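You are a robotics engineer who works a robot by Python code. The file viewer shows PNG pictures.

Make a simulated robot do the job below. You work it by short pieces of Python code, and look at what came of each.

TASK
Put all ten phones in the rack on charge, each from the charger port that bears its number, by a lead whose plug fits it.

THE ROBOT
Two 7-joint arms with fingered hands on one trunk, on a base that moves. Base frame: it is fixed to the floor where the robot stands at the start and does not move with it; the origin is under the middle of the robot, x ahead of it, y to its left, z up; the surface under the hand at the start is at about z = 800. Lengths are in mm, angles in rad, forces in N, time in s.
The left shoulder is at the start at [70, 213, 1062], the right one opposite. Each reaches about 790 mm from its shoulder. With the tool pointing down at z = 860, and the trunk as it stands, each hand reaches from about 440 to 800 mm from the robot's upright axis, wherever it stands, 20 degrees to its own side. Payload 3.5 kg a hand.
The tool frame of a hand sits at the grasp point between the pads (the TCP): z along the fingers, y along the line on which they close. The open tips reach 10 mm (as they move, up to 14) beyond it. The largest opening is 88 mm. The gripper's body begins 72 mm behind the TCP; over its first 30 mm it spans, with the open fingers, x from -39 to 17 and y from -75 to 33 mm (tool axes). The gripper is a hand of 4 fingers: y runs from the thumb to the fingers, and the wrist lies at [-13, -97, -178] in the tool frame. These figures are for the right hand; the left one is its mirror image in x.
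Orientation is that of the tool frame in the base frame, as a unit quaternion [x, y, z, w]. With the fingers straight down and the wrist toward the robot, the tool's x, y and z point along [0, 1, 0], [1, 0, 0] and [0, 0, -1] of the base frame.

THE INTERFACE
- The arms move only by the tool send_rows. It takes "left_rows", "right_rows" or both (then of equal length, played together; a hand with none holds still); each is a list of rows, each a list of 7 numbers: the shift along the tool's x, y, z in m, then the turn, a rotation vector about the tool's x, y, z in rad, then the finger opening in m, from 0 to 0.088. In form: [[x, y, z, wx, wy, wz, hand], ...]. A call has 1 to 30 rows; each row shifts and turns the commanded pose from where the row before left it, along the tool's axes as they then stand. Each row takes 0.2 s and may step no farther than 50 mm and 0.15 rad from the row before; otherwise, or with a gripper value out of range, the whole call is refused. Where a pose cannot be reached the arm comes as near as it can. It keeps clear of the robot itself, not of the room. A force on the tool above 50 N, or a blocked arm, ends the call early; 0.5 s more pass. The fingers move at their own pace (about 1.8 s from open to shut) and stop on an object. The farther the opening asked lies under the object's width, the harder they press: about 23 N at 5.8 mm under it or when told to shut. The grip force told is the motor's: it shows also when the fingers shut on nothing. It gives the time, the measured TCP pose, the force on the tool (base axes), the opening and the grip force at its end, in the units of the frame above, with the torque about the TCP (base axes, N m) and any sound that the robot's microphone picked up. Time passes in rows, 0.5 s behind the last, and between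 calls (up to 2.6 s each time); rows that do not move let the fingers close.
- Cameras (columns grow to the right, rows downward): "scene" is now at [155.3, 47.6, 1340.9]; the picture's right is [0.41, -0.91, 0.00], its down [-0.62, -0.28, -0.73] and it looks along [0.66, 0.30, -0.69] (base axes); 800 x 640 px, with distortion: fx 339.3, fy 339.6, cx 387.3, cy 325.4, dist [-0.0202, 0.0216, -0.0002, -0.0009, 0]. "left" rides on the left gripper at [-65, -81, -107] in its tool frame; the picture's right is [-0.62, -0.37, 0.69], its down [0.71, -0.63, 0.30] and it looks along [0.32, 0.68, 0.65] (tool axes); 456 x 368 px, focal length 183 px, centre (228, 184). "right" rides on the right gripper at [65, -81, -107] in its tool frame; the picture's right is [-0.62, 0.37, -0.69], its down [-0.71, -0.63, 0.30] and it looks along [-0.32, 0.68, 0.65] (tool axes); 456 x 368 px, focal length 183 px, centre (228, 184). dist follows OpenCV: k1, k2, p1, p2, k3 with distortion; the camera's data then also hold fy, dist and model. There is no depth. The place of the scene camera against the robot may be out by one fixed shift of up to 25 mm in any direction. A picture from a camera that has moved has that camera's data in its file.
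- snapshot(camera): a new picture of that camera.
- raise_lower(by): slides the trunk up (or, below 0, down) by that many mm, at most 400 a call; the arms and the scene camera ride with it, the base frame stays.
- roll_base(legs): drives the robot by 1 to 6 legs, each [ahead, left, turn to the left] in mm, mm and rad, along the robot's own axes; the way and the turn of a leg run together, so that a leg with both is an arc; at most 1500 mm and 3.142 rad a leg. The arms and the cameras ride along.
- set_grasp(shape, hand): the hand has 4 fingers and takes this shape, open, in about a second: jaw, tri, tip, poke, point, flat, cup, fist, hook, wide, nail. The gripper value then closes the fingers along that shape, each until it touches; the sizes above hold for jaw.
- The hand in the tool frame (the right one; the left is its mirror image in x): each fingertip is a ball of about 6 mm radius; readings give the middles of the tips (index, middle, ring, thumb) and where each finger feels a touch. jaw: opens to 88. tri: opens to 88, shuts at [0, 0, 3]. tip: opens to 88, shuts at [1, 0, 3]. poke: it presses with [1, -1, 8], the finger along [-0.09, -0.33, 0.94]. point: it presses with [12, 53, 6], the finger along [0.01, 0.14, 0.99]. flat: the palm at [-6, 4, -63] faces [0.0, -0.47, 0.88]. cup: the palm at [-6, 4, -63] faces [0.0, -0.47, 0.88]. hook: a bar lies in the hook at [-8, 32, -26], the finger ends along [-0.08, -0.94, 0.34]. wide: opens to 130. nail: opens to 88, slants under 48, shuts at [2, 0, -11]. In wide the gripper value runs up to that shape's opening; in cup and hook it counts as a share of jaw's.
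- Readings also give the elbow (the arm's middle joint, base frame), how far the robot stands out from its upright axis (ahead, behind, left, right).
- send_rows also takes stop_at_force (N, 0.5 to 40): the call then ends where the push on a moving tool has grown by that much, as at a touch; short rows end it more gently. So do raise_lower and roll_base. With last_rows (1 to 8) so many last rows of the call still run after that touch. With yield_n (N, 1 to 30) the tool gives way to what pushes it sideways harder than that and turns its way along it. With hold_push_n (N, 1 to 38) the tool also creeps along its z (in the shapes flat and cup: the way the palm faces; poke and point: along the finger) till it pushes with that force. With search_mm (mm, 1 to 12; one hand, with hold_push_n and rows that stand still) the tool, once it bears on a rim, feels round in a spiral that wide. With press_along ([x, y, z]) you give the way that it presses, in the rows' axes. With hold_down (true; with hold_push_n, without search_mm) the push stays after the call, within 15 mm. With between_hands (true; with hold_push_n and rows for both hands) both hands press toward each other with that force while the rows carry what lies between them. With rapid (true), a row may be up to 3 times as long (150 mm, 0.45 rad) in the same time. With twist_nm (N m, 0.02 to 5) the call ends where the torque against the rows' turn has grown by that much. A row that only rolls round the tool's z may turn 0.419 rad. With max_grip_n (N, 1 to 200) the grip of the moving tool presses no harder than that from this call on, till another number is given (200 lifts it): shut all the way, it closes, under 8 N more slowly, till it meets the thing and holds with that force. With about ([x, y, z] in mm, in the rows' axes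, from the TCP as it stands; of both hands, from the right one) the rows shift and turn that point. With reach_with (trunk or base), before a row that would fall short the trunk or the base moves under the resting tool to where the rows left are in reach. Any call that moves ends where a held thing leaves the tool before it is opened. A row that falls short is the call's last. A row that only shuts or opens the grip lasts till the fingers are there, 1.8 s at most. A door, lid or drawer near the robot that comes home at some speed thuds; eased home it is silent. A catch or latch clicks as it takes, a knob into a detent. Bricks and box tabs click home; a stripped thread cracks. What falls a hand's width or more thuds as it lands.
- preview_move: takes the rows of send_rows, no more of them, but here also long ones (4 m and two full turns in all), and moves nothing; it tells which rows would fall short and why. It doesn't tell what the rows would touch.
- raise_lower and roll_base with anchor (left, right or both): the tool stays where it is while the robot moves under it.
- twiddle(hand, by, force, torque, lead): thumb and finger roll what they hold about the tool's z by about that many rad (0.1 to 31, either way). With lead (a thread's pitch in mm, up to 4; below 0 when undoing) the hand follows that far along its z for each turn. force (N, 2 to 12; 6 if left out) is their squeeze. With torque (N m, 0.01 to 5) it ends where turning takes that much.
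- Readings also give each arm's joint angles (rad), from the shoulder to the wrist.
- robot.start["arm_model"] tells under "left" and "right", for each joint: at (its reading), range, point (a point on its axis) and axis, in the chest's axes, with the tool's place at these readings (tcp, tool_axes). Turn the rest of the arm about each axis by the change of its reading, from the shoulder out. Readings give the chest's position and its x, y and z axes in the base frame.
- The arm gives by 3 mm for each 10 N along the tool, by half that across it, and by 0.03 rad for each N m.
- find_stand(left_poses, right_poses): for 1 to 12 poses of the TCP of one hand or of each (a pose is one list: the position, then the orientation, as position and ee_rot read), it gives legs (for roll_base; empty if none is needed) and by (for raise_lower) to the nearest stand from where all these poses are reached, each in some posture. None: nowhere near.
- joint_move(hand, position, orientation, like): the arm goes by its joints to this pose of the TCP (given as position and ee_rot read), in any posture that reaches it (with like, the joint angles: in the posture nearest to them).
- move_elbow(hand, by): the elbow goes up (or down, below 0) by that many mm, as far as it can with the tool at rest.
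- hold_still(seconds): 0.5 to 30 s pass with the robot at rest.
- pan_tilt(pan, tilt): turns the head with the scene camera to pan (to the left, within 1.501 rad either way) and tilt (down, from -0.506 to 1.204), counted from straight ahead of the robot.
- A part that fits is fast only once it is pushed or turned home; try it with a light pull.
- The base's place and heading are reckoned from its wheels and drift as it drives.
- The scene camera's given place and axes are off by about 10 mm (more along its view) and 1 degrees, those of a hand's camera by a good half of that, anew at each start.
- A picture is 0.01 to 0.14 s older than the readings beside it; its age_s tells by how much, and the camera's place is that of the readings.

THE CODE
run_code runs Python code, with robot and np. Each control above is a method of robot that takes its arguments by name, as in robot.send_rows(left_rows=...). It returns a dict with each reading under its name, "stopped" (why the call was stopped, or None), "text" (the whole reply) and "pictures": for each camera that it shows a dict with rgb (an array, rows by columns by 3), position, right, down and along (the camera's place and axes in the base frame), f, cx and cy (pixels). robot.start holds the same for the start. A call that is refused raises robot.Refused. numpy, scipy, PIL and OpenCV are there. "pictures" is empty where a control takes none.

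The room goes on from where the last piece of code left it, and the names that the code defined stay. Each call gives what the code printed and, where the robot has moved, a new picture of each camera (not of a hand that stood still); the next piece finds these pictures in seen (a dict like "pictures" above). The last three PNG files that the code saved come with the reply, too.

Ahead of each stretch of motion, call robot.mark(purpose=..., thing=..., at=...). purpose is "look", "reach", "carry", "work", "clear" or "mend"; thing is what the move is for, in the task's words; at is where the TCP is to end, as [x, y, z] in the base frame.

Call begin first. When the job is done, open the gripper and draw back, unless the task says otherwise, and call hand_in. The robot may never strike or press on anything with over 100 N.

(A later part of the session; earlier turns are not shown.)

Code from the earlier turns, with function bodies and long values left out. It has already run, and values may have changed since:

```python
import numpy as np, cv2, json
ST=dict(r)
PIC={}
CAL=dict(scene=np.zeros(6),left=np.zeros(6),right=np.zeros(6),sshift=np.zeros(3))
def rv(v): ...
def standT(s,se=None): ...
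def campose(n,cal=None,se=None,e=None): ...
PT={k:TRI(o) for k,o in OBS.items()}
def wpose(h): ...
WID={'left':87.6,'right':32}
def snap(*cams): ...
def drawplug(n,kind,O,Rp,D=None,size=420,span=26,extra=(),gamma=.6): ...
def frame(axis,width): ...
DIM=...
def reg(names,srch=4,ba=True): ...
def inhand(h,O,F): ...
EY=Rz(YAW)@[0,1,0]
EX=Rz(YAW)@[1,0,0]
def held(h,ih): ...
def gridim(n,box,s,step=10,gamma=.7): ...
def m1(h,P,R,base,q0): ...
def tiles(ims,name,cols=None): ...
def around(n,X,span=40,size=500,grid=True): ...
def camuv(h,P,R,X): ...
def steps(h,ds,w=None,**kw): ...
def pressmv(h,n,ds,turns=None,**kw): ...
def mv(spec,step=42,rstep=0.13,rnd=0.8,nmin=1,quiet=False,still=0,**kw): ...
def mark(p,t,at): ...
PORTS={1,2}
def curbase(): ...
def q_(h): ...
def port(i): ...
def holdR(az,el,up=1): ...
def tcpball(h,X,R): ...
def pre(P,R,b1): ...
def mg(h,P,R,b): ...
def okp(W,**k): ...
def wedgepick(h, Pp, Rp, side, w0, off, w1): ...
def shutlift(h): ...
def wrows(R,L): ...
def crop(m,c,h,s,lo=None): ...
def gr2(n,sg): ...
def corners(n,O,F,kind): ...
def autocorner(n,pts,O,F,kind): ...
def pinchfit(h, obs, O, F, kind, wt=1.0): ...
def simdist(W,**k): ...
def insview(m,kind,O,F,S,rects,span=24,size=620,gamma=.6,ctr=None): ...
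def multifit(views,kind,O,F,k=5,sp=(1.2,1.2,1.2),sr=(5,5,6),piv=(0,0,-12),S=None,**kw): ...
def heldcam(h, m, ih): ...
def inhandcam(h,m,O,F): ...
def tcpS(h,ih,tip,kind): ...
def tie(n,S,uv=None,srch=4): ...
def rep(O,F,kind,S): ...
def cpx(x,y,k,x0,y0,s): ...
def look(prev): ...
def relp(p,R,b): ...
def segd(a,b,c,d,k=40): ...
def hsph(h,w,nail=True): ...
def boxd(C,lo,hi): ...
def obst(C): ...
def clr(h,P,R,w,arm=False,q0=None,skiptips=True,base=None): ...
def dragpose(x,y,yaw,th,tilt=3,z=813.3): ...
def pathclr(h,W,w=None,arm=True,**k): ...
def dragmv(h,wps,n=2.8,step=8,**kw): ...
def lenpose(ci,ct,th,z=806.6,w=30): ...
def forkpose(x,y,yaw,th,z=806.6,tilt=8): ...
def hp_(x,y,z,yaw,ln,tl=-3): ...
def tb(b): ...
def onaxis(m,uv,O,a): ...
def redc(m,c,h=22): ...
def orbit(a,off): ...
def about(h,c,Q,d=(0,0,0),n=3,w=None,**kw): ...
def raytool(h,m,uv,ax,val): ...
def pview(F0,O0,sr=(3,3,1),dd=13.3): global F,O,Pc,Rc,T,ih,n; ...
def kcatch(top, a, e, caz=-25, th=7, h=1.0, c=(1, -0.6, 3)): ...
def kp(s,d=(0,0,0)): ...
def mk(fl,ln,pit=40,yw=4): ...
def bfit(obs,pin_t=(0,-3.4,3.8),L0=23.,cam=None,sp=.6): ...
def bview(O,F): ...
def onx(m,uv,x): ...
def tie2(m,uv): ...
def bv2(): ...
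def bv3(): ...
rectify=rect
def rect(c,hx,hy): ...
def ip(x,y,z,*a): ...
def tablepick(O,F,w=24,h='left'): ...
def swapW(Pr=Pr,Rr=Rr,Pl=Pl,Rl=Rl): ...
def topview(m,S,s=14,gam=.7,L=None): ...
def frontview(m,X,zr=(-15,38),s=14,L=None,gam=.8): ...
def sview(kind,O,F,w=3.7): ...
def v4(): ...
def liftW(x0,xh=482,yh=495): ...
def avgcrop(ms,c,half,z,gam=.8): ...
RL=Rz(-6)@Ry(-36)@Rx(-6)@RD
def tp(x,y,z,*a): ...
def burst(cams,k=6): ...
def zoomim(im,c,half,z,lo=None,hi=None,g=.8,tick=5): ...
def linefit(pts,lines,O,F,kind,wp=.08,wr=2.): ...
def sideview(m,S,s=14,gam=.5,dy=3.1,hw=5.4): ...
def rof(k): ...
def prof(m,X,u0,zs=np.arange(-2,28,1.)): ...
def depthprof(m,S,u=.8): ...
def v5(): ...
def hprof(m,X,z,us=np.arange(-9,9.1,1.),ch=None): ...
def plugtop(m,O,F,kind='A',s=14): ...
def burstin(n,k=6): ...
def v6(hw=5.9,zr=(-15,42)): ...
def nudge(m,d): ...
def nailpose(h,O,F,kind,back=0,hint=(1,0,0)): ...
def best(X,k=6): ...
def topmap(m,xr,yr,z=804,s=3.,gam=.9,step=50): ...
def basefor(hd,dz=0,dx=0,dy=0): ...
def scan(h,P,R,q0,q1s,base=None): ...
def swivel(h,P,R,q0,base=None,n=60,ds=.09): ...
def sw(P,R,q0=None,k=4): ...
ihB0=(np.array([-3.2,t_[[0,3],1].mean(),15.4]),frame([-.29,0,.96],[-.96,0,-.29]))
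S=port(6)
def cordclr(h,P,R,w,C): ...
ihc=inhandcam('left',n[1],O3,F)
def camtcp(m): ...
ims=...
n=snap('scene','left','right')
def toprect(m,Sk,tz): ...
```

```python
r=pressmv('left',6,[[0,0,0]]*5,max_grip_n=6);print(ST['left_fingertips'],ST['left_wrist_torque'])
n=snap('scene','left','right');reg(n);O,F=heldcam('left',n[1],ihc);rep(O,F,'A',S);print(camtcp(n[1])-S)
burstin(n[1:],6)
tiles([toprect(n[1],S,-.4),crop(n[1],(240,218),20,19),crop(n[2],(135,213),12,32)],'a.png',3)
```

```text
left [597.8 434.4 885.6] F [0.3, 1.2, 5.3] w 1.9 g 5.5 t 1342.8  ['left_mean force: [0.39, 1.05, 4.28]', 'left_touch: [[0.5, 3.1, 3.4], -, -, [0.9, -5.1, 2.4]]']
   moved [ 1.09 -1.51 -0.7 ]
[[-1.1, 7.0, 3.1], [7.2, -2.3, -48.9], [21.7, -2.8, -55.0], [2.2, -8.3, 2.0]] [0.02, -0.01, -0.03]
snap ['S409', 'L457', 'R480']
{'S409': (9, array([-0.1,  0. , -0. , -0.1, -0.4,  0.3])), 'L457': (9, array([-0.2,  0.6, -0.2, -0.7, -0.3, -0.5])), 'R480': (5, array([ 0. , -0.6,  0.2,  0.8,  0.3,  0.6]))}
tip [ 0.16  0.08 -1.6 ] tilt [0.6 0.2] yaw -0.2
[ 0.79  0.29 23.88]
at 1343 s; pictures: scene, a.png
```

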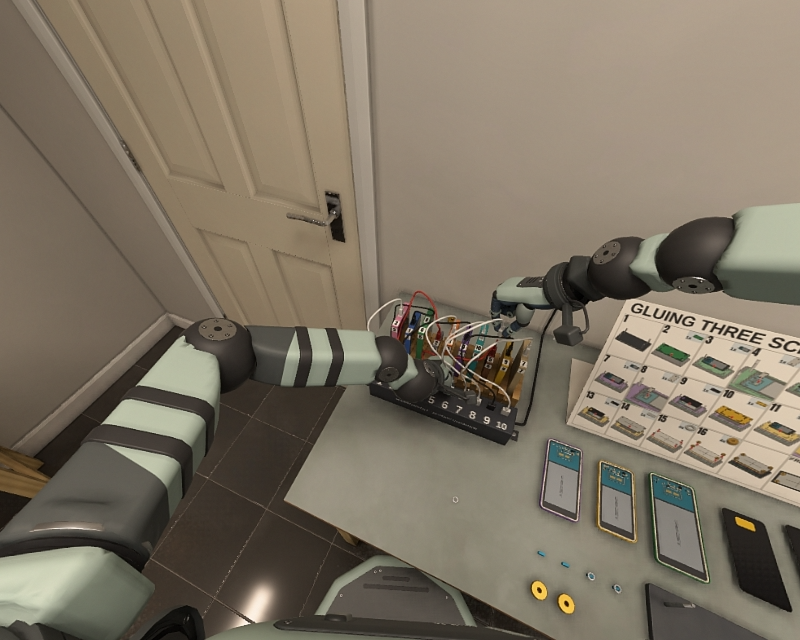

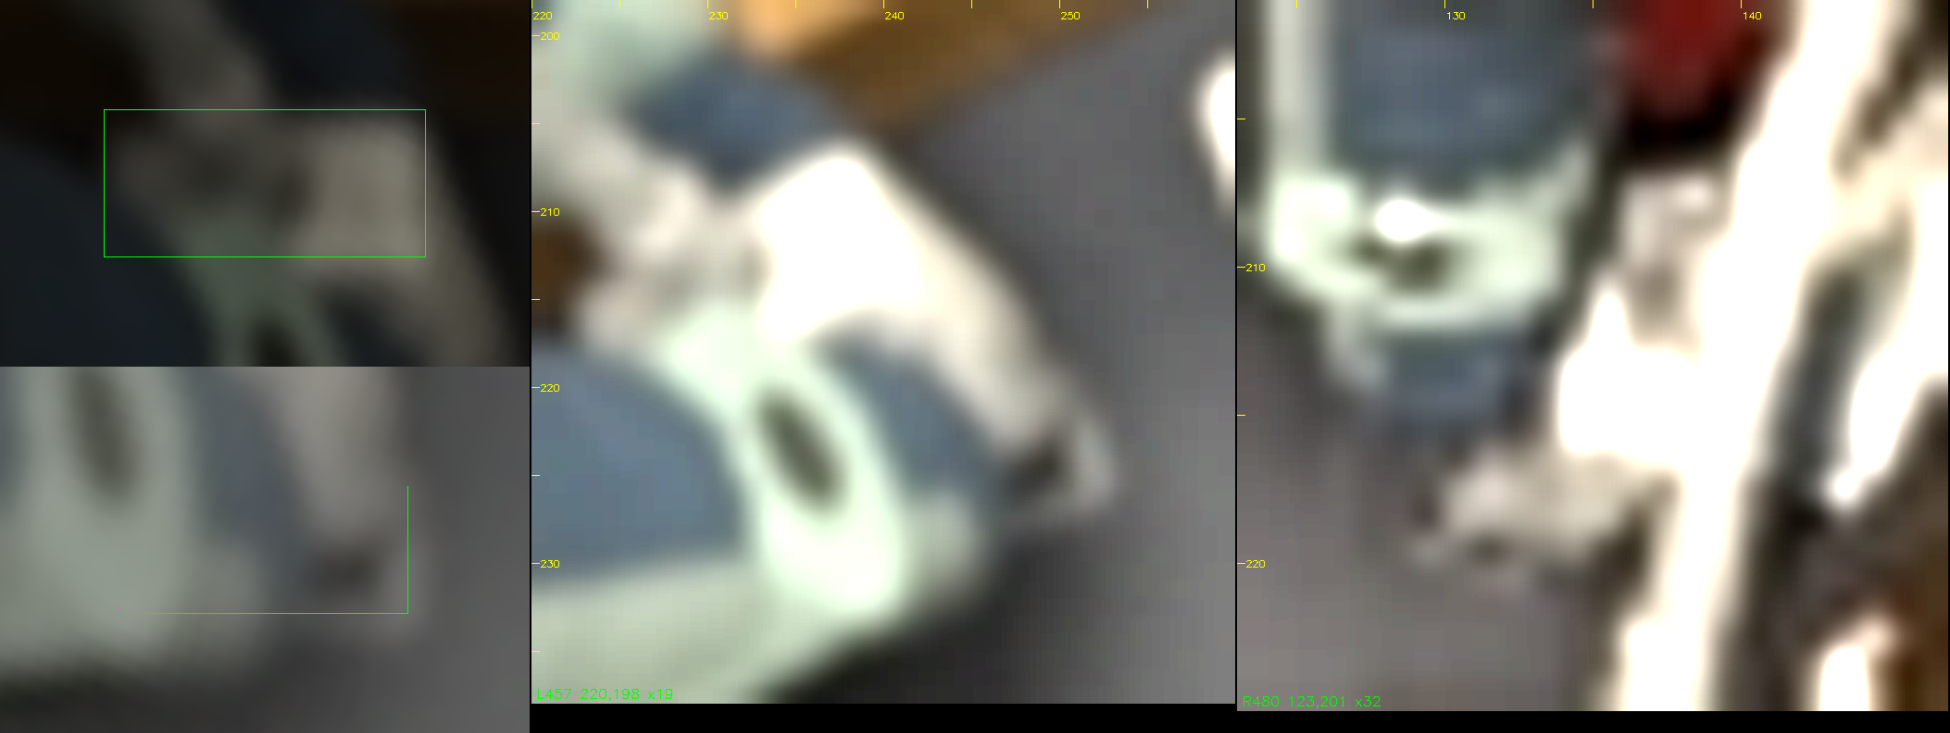

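```python
r=pressmv('left',9,[[0,.15,0]]*3+[[0,0,0]]*4,max_grip_n=8);print(ST['left_fingertips'],ST['left_wrist_torque'])
n=snap('scene','left','right');reg(n);O,F=heldcam('left',n[1],ihc);rep(O,F,'A',S);print(camtcp(n[1])-S)
burstin(n[1:],6)
tiles([toprect(n[1],S,-3.9),gridim(n[1],(220,198,260,238),19,5,gamma=.7),gridim(n[2],(123,201,147,225),32,5,gamma=.8)],'a.png',3)
```

```text
left [598.2 436.8 883.8] F [0.9, 0.8, 9.3] w 1.4 g 8.0 t 1344.5  ['left_mean force: [1.04, 0.87, 8.44]', 'left_touch: [[-0.9, 3.5, 3.4], -, -, [1.0, -5.2, 2.7]]']
   moved [ 0.16  2.1  -2.28]
[[-1.8, 6.6, 3.6], [7.2, -2.3, -48.9], [21.7, -2.8, -55.0], [1.2, -9.4, 2.5]] [0.04, 0.01, -0.03]
snap ['S410', 'L458', 'R481']
{'S410': (9, array([-0.1,  0. , -0. , -0.1, -0.4,  0.3])), 'L458': (9, array([ 0.7, -0.5,  0.1,  0.1,  0.3, -1. ])), 'R481': (5, array([-0. , -0.4,  0. ,  0.5,  0. ,  0.4]))}
tip [ 0.33 -0.4  -3.65] tilt [0.6 0.2] yaw -0.2
[ 0.91 -0.14 21.83]
at 1344 s; pictures: scene, a.png
```

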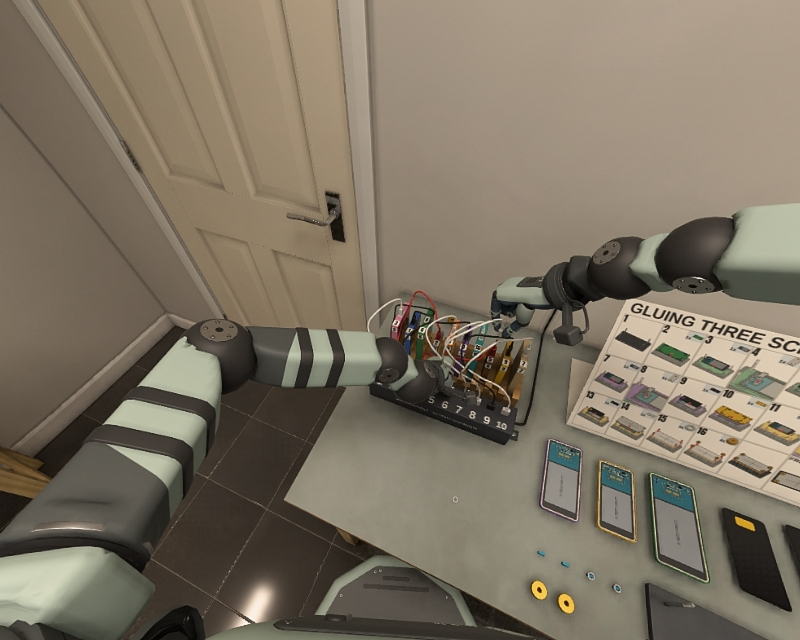

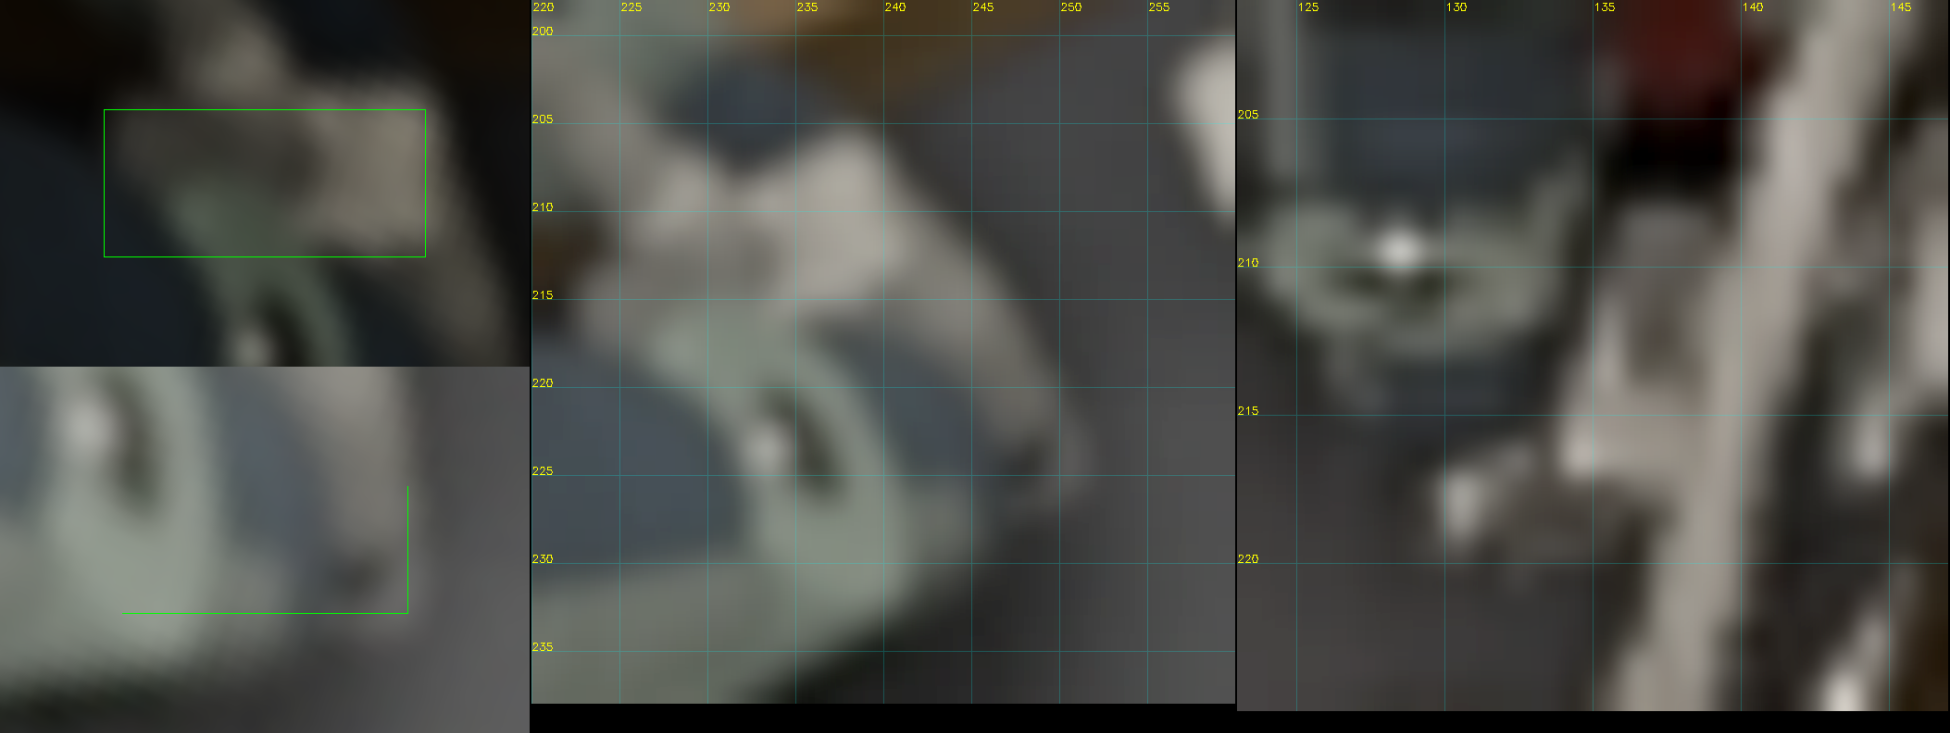

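```python
mark('work','charger plug into port 6',wpose('left')[0]+[0,0,-7])
r=pressmv('left',9,[[0,0,0]]*6,turns=[(0,0,-2.4)]*3+[(0,0,0)]*3,max_grip_n=11);print(ST['left_fingertips'],ST['left_wrist_torque'])
n=snap('scene','left','right');reg(n);print(camtcp(n[1])-S)
burstin(n[1:],6)
tiles([toprect(n[1],S,-3.9),gridim(n[1],(220,198,260,238),19,5,gamma=.7),gridim(n[2],(123,201,147,225),32,5,gamma=.8)],'a.png',3)
```

```text
left [598.1 435.2 883.9] F [0.6, 0.2, 8.9] w 1.8 g 10.9 t 1345.8  ['left_mean force: [0.33, 0.71, 8.45]', 'left_touch: [[-0.6, 3.0, 3.6], -, -, [0.7, -5.4, 2.8]]']
   moved [ 0.77 -0.39 -0.19]
[[-1.8, 6.6, 3.6], [7.2, -2.3, -48.9], [21.7, -2.8, -55.0], [1.2, -9.4, 2.5]] [0.06, 0.02, 0.04]
snap ['S411', 'L459', 'R482']
{'S411': (10, array([-0.1, -0. , -0.1, -0. , -0.5,  0.4])), 'L459': (10, array([0.5, 0. , 0.3, 0.3, 0.5, 0.7])), 'R482': (5, array([ 0. , -0.3,  0. ,  0.4,  0.1,  0.3]))}
[ 0.8  -0.31 21.22]
at 1346 s; pictures: scene, left, a.png
```

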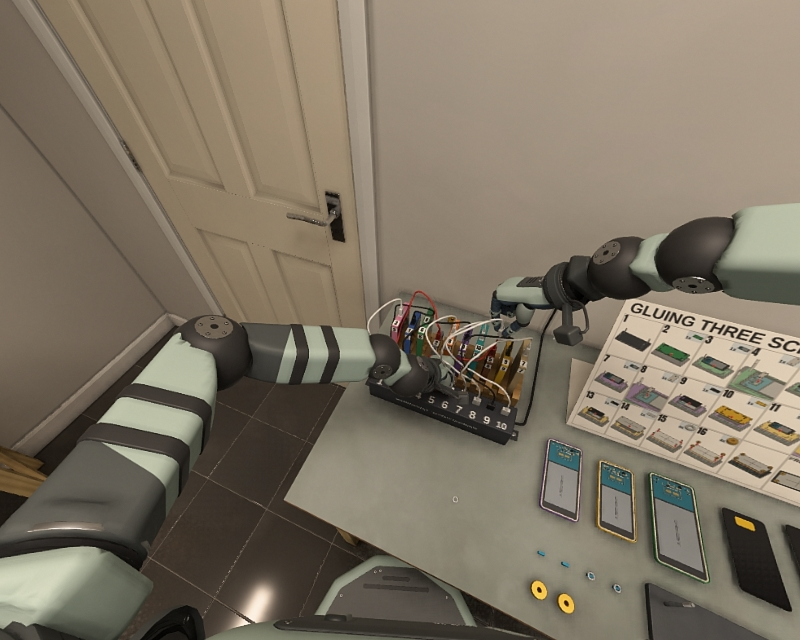

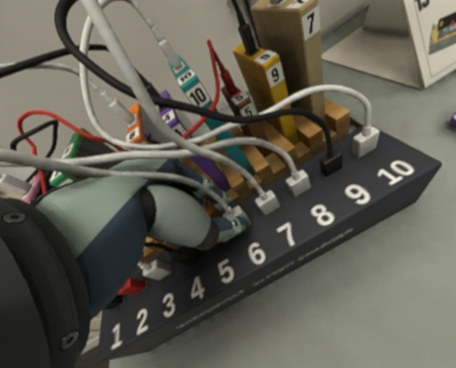

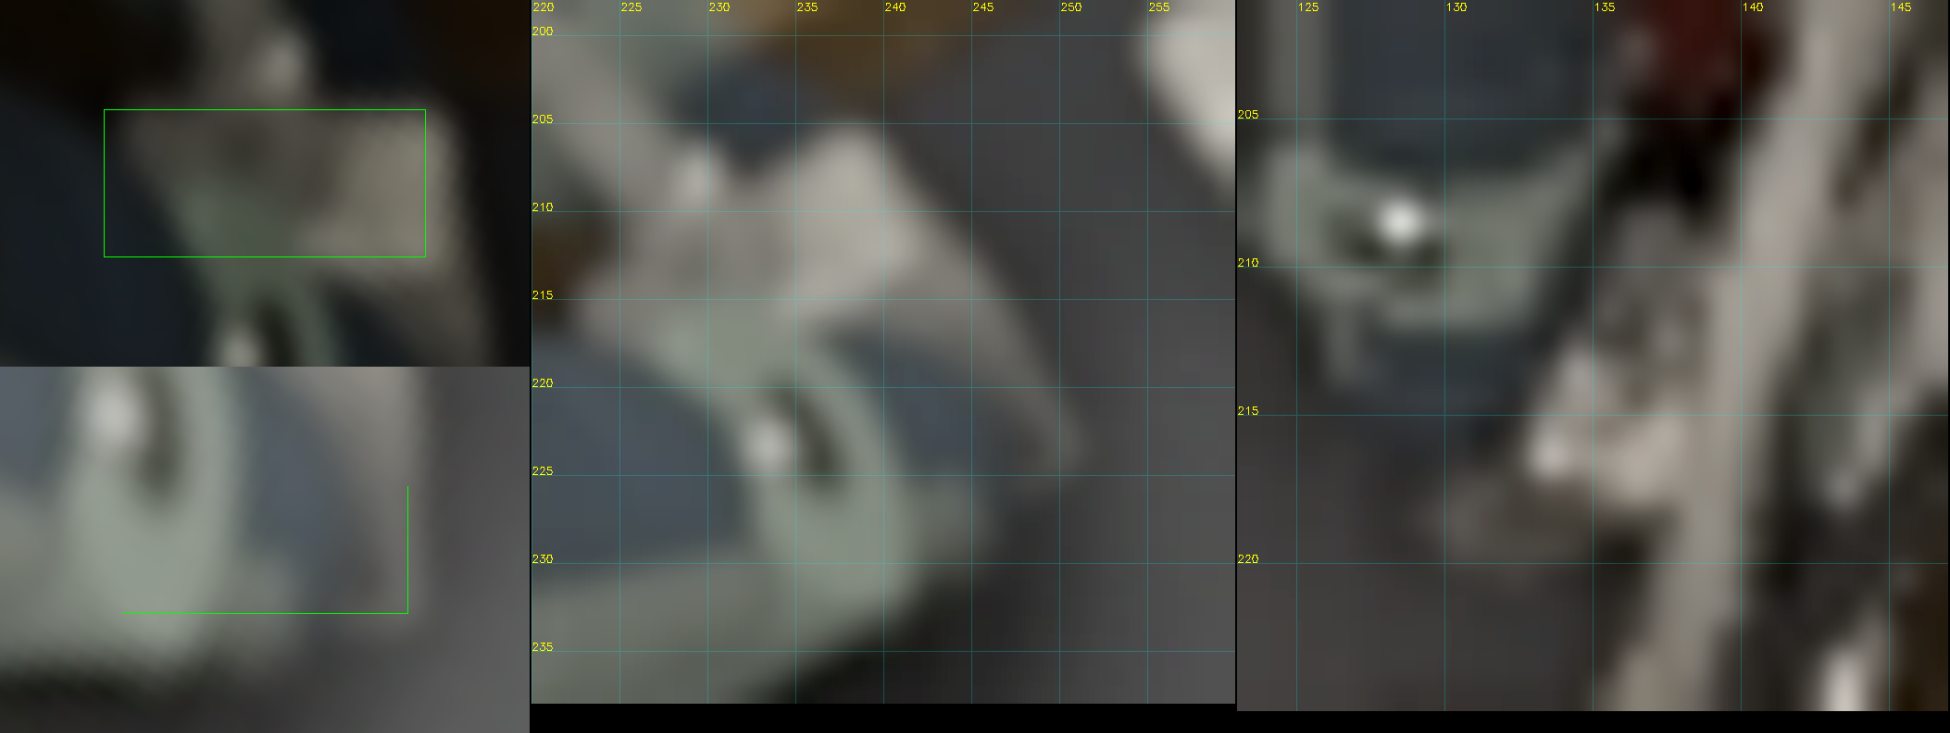

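```python
r=pressmv('left',15,[[-.15,.3,0]]*3+[[0,0,0]]*3,turns=[(0,0,-1.2)]*3+[(0,0,0)]*3,max_grip_n=16);print(ST['left_fingertips'],ST['left_wrist_torque'])
n=snap('scene','left','right');reg(n);print(camtcp(n[1])-S)
burstin(n[1:],6)
tiles([toprect(n[1],S,-7),gridim(n[1],(220,198,260,238),19,5,gamma=.7),gridim(n[2],(123,201,147,225),32,5,gamma=.8)],'a.png',3)
```

```text
left [598.9 434.1 881. ] F [0.8, -0.9, 14.4] w 1.8 g 16.0 t 1347.2  ['left_mean force: [-0.01, 0.22, 13.83]', 'left_touch: [[-1.3, 3.3, 2.5], -, -, [0.5, -4.8, 3.0]]']
   moved [ 1.43 -0.91 -2.8 ]
[[-1.8, 6.6, 3.6], [7.2, -2.3, -48.9], [21.7, -2.8, -55.0], [-0.5, -8.3, 1.7]] [0.03, 0.02, 0.05]
snap ['S412', 'L460', 'R483']
{'S412': (10, array([-0.1, -0. , -0.1, -0.1, -0.6,  0.2])), 'L460': (9, array([-0.1,  0.1, -0.2, -0.1, -0. ,  0.1])), 'R483': (5, array([-0.2, -0.4, -0.1,  0.4, -0.3,  0.4]))}
[ 0.95 -0.2  19.42]
at 1347 s; pictures: scene, left, a.png
```

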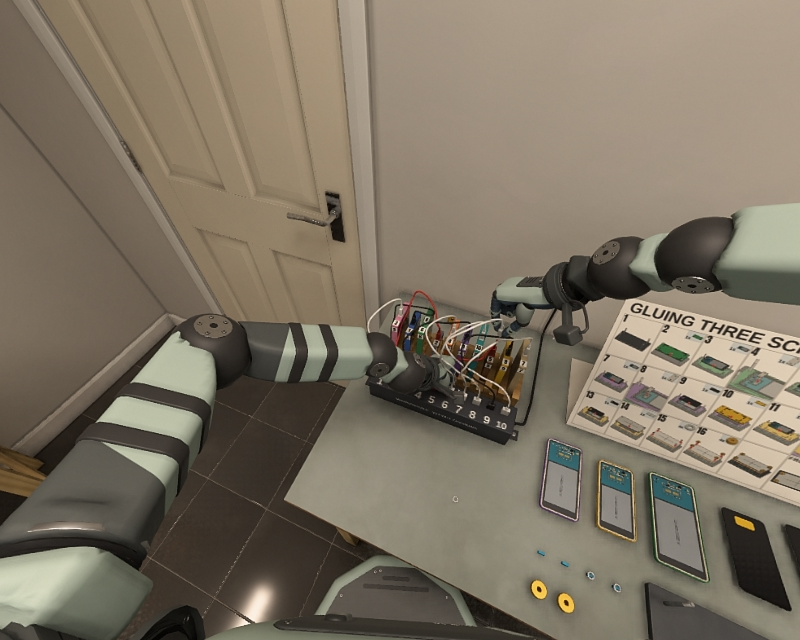

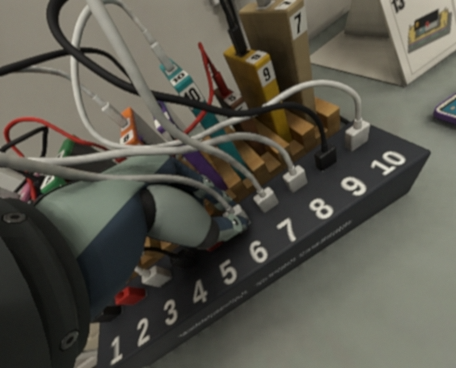

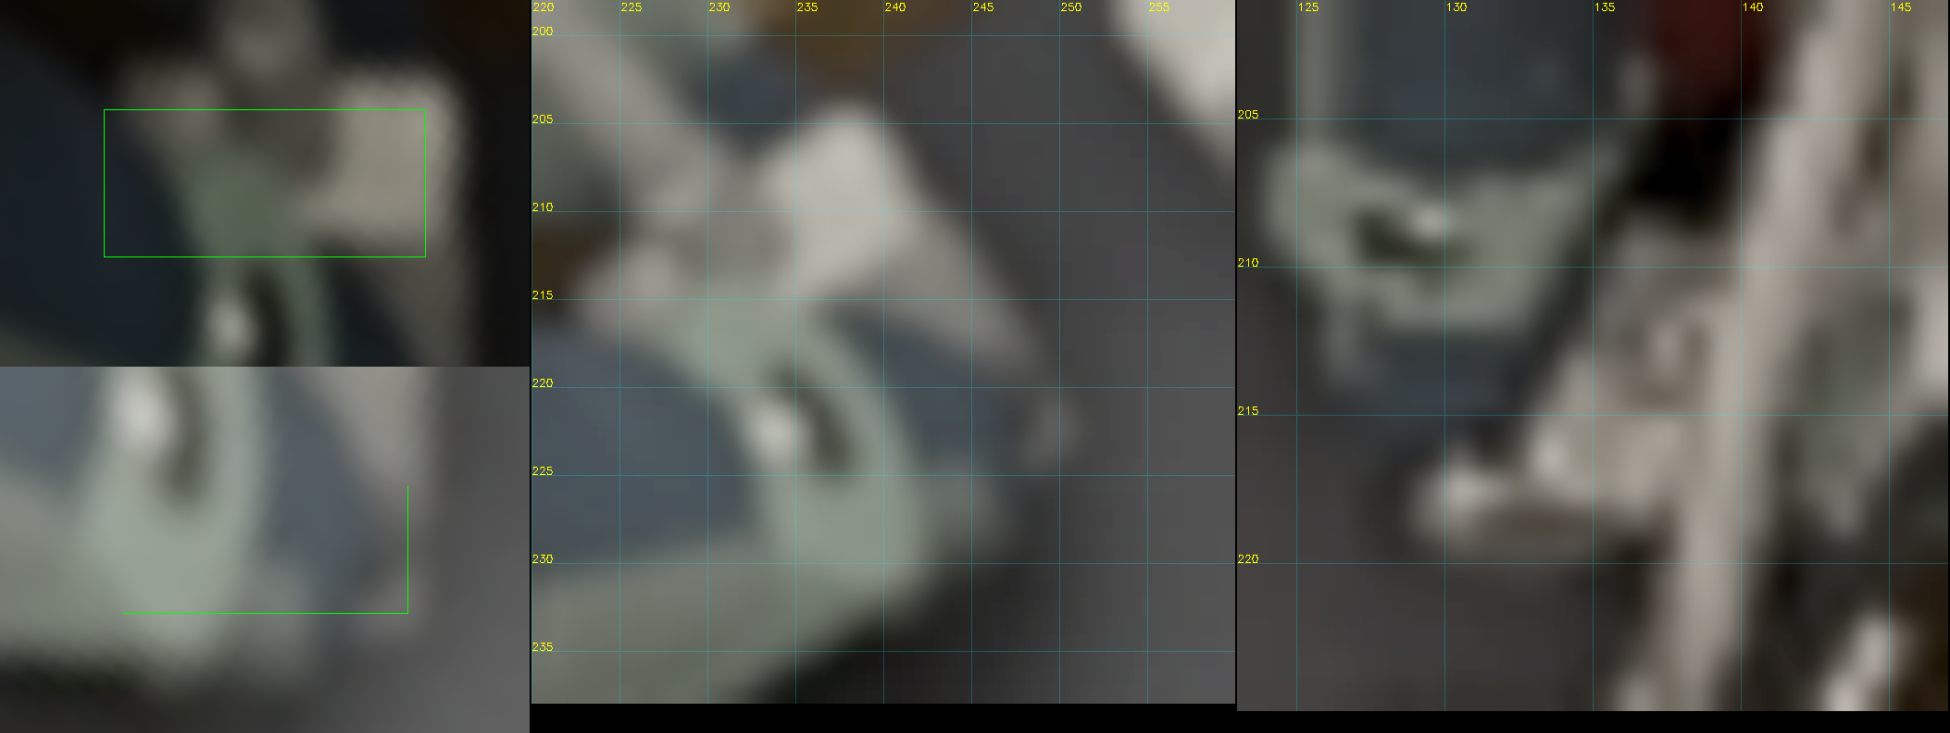

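```python
r=pressmv('left',20.5,[[-.35,.35,0]]*4+[[0,0,0]]*6,max_grip_n=21);print(ST['left_fingertips'],ST['left_wrist_torque'])
print([l for l in r['text'].split('\n') if 'sound' in l.lower() or 'heard' in l.lower() or 'click' in l.lower() or 'snap' in l.lower()])
n=snap('scene','left','right');reg(n);print(camtcp(n[1])-S)
burstin(n[1:],6)
tiles([toprect(n[1],S,-9),toprect('L420',port(7),-9),gridim(n[1],(220,198,260,238),19,5,gamma=.7)],'a.png',3)
```

```text
left [599.2 435.7 876.6] F [-0.7, -0.4, 20.6] w 0.6 g 21.2 t 1349.5  ['left_mean force: [-0.58, -0.02, 19.71]', 'left_touch: [[-1.2, 3.0, 2.5], -, -, [-0.1, -5.1, 2.4]]', 'heard: snap']
   moved [ 1.38  1.2  -4.83]
[[-0.3, 5.4, 3.5], [7.2, -2.3, -48.9], [21.7, -2.8, -55.0], [-0.5, -8.3, 1.7]] [0.05, 0.08, -0.04]
['heard: snap']
snap ['S413', 'L461', 'R484']
{'S413': (10, array([-0.1, -0. , -0.1, -0.1, -0.5,  0.4])), 'L461': (9, array([ 0.4,  0.3, -0.4, -0.4,  0.2, -0.3])), 'R484': (5, array([-0.4, -0.4, -0.3,  0.3, -0.8,  0.6]))}
[ 1.38  0.93 14.12]
at 1349 s; pictures: scene, left, a.png
```

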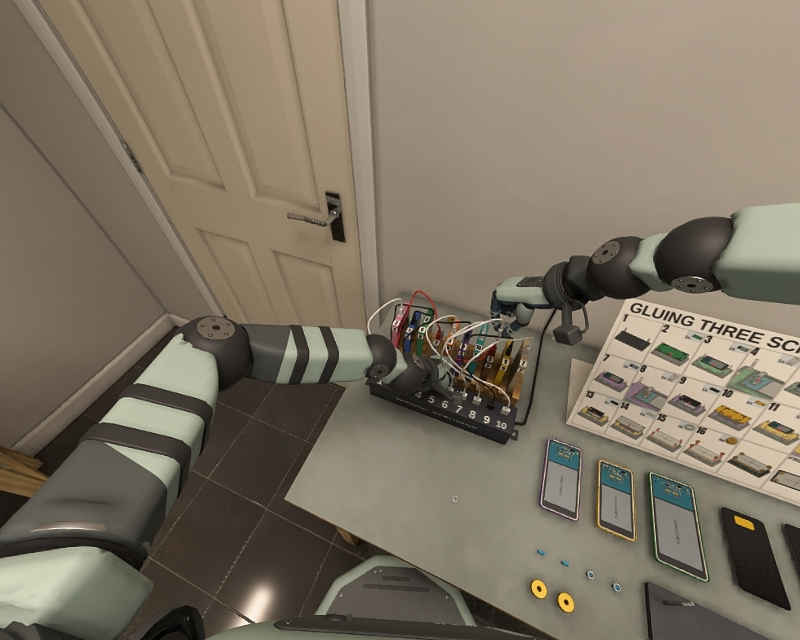

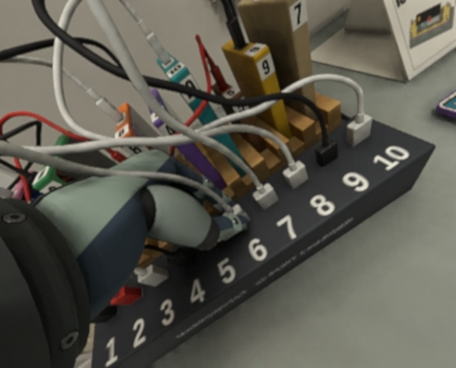

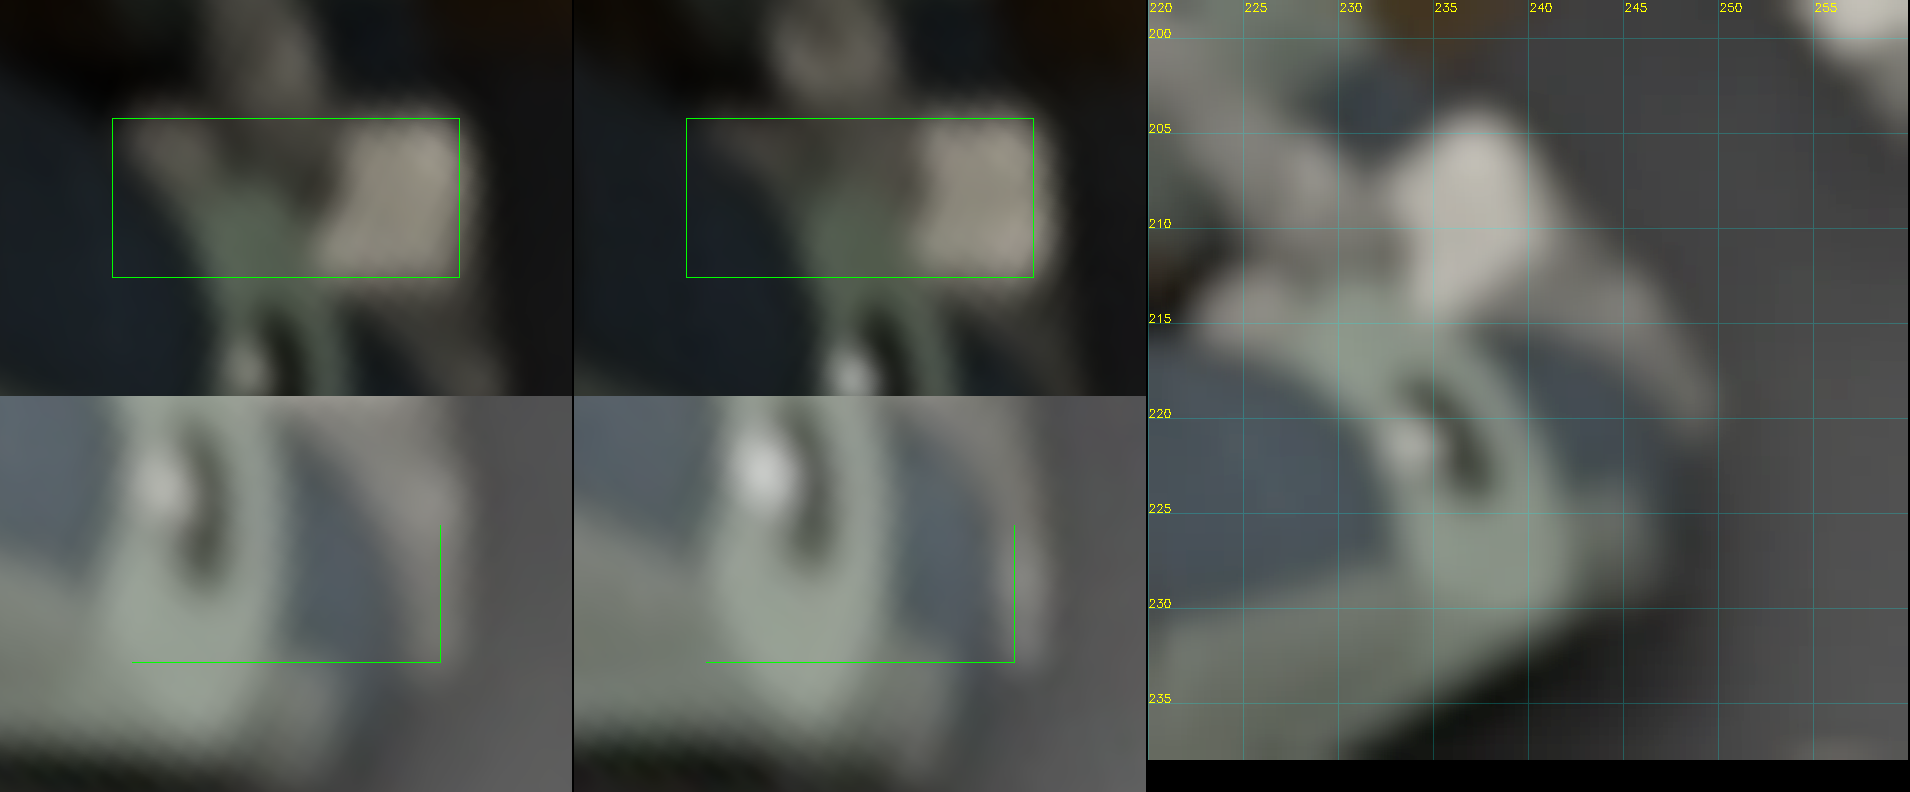

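```python
r=steps('left',[[.2,.3,5.8],[.1,.2,4.8],[0,.1,3.8],[0,0,0],[0,0,0],[0,0,0]])
PORTS.add(6)
n=snap('scene','left','right');reg(n);t_=np.array(ST['right_fingertips']);print(t_.tolist(),ST['right_touch'],camtcp(n[1])-S)
O,F=held('right',ihB0);print(corners(n[2],O,F,'C'));burstin(n,4)
tiles([toprect(n[1],S,-9),gridim(n[2],(192,200,240,250),16,5,gamma=.8),drawplug(n[0],'C',O,F,size=390,span=24,gamma=1.)],'a.png',3)
X=np.array([660,480,1020.]);tiles([around(n[0],X,140,800,True),around(n[2],X,120,800,True)],'b.png')
```

```text
left [596.9 437.7 878.9] F [4.2, -2.0, -2.0] w 0.5 g 21.1 t 1350.7  ['left_mean force: [4.34, -2.22, -2.15]', 'left_touch: [[-1.8, 3.1, 4.3], -, -, [0.0, -5.2, 1.7]]']
   moved [-1.74  1.72  2.56]
snap ['S414', 'L462', 'R485']
{'S414': (10, array([-0.1, -0. , -0. , -0.1, -0.4,  0.3])), 'L462': (9, array([ 0.8, -0.4, -0. ,  0.6,  0.8,  0.5])), 'R485': (5, array([ 0.3,  0.5,  0. , -0.6,  0.4, -0.6]))}
[[1.4, 5.6, 2.9], [-7.3, -2.2, -49.5], [-20.6, -3.0, -55.8], [0.4, -8.3, 2.7]] [[0.8, 3.3, 2.9], None, None, [1.6, -4.4, 2.8]] [-0.03  1.25 16.42]
{(1, 1, 1): [227.1, 224.7], (1, 1, 0): [216.0, 232.6], (1, -1, 1): [230.0, 218.6], (1, -1, 0): [218.9, 226.8], (-1, 1, 1): [214.7, 216.0], (-1, 1, 0): [204.6, 224.7], (-1, -1, 1): [218.0, 210.0], (-1, -1, 0): [207.9, 219.1]}
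at 1351 s; pictures: scene, a.png, b.png
```

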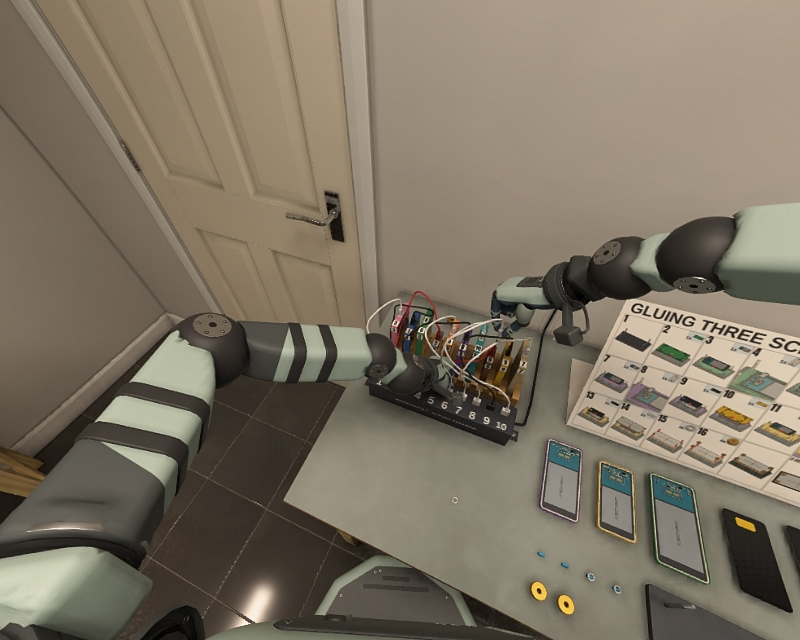

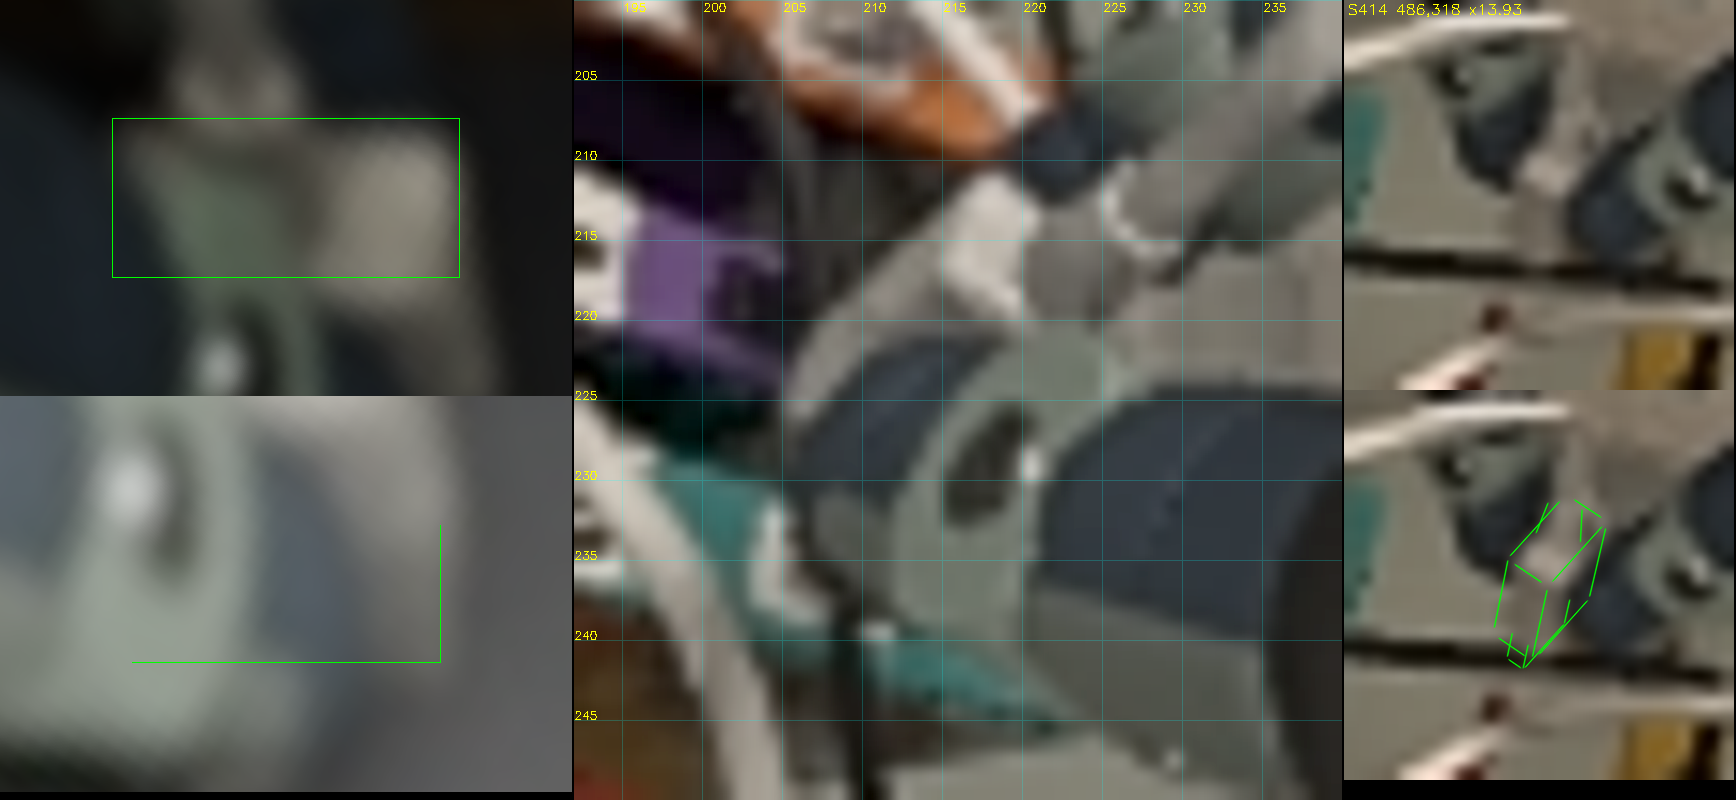

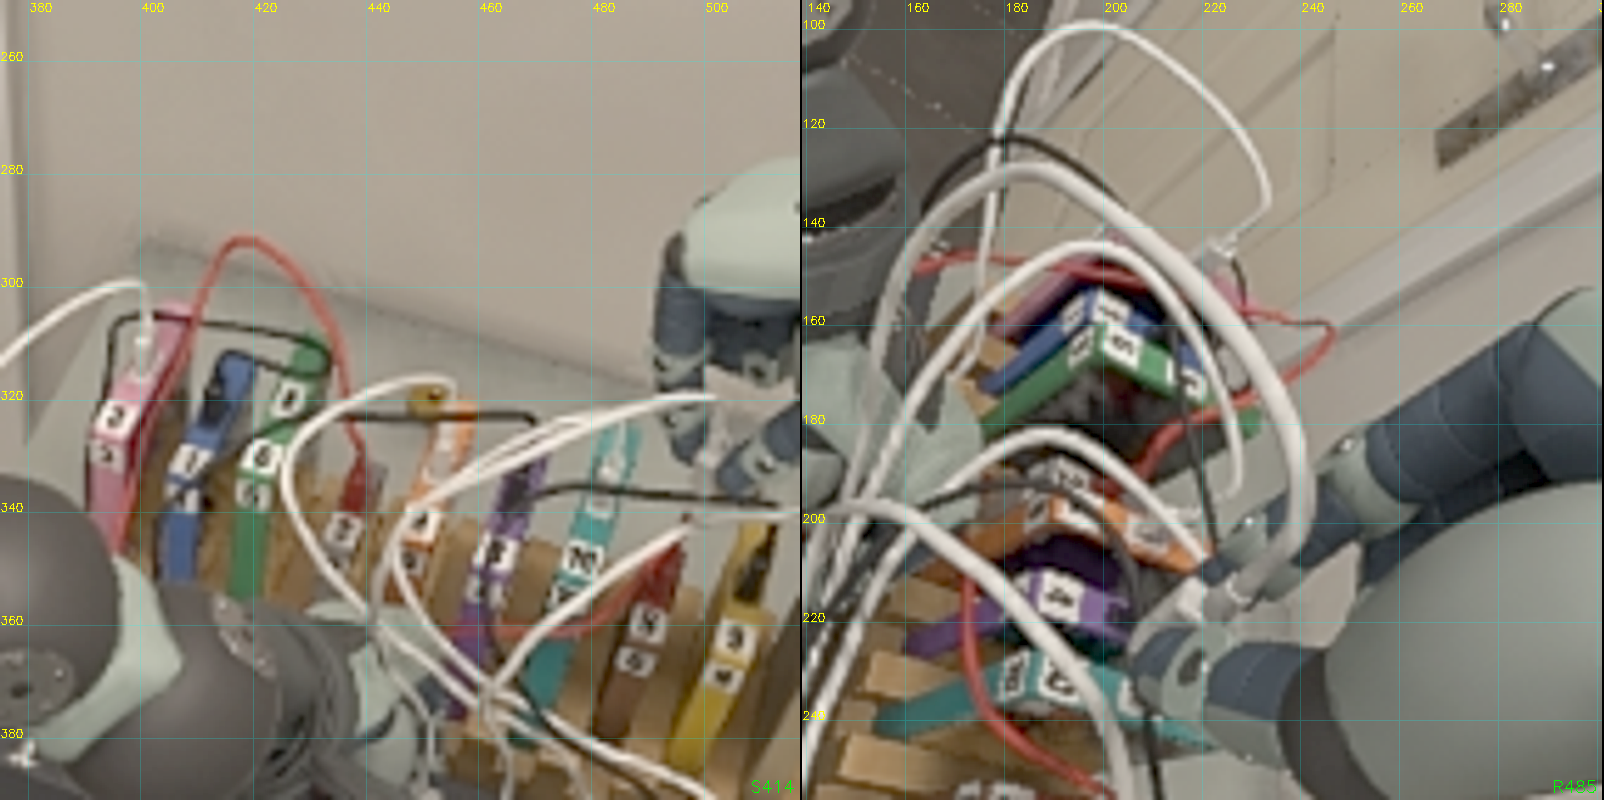

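```python
pts=[(n[2],(-1,-1,1),(218.1,211.0)),(n[2],(-1,1,1),(215.2,216.9)),(n[2],(-1,-1,0),(207.8,219.6)),(n[2],(-1,1,0),(205.3,226.0))]
O2,F2=linefit(pts,[],O,F,'C',wp=.3,wr=5);ihB=inhand('right',O2,F2)
ihB=(np.array([ihB[0][0]+.3,-.7,ihB[0][2]-.3]),frame([ihB[1][0,2],0,ihB[1][2,2]],[-.95,0,-.3]))
SP6=S.copy();S=PT['green'].copy();b=curbase()
Pt,Rt=tcpS('right',ihB,S+[0,0,10],'C');PL=np.array([530,583,995.]);print(Pt,Rt.round(2),camuv('left',PL,RL,S+[0,0,10]),m1('left',PL,RL,b,q_('left')),m1('right',Pt,Rt,b,q_('right')),clr('right',Pt-[0,0,16],Rt,6,True))
mark('clear','charger plug in port 6',PL)
r=steps('left',[[1.8,-1.0,-.8],[0,0,0],[0,0,0]],w=20)
P,R=wpose('left')
W1={'left':[(P-28*R[:,2]+[-2,3,0],R,21,14),(P-46*R[:,2]+[-34,12,0],R,22,18)]}
mv(W1,step=20)
n=snap('scene','left','right');reg(n)
```

```text
res [-0.2  0.2  0.1 -0.1  0.   0.5 -0.  -0.6]
in hand right [-3.29 -0.26 15.06] axis [-0.29  0.01  0.96] width [-0.95  0.07 -0.29]
[ 687.51  527.39 1001.75] [[-0.96 -0.02 -0.29]
 [-0.02  1.   -0.01]
 [ 0.29  0.   -0.96]] (array([261., 161., 292.]), array([ 393.,  544., 1038.])) 0.39 0.52 (18, {'phones': (18, 0)}, 0.51)
left [597.  438.1 880.6] F [-0.4, -0.3, 3.6] w 21.2 g 0.1 t 1351.8  ['left_mean force: [0.31, 0.69, 2.22]']
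   moved [0.28 0.91 1.92]
left [564.3 464.7 922.7] F [0.2, -0.6, 0.5] w 23.3 g 0.0 t 1353.6  []
   err [ 1.3 -0.7 -2.6] [-0.1  0.1  0.2] q [1.5, 0.3, 1.2, 1.7, 0.5, 0.5, -0.7]
snap ['S415', 'L463', 'R486']
{'S415': (9, array([-0.1, -0. , -0. , -0.1, -0.6,  0.4])), 'L463': (8, array([ 0.6, -0.1,  0.6, -0.1,  0.1, -1. ])), 'R486': (7, array([ 0. ,  0.2, -0.1, -0.2, -0.1, -0.3]))}
at 1354 s; pictures: scene, left
```

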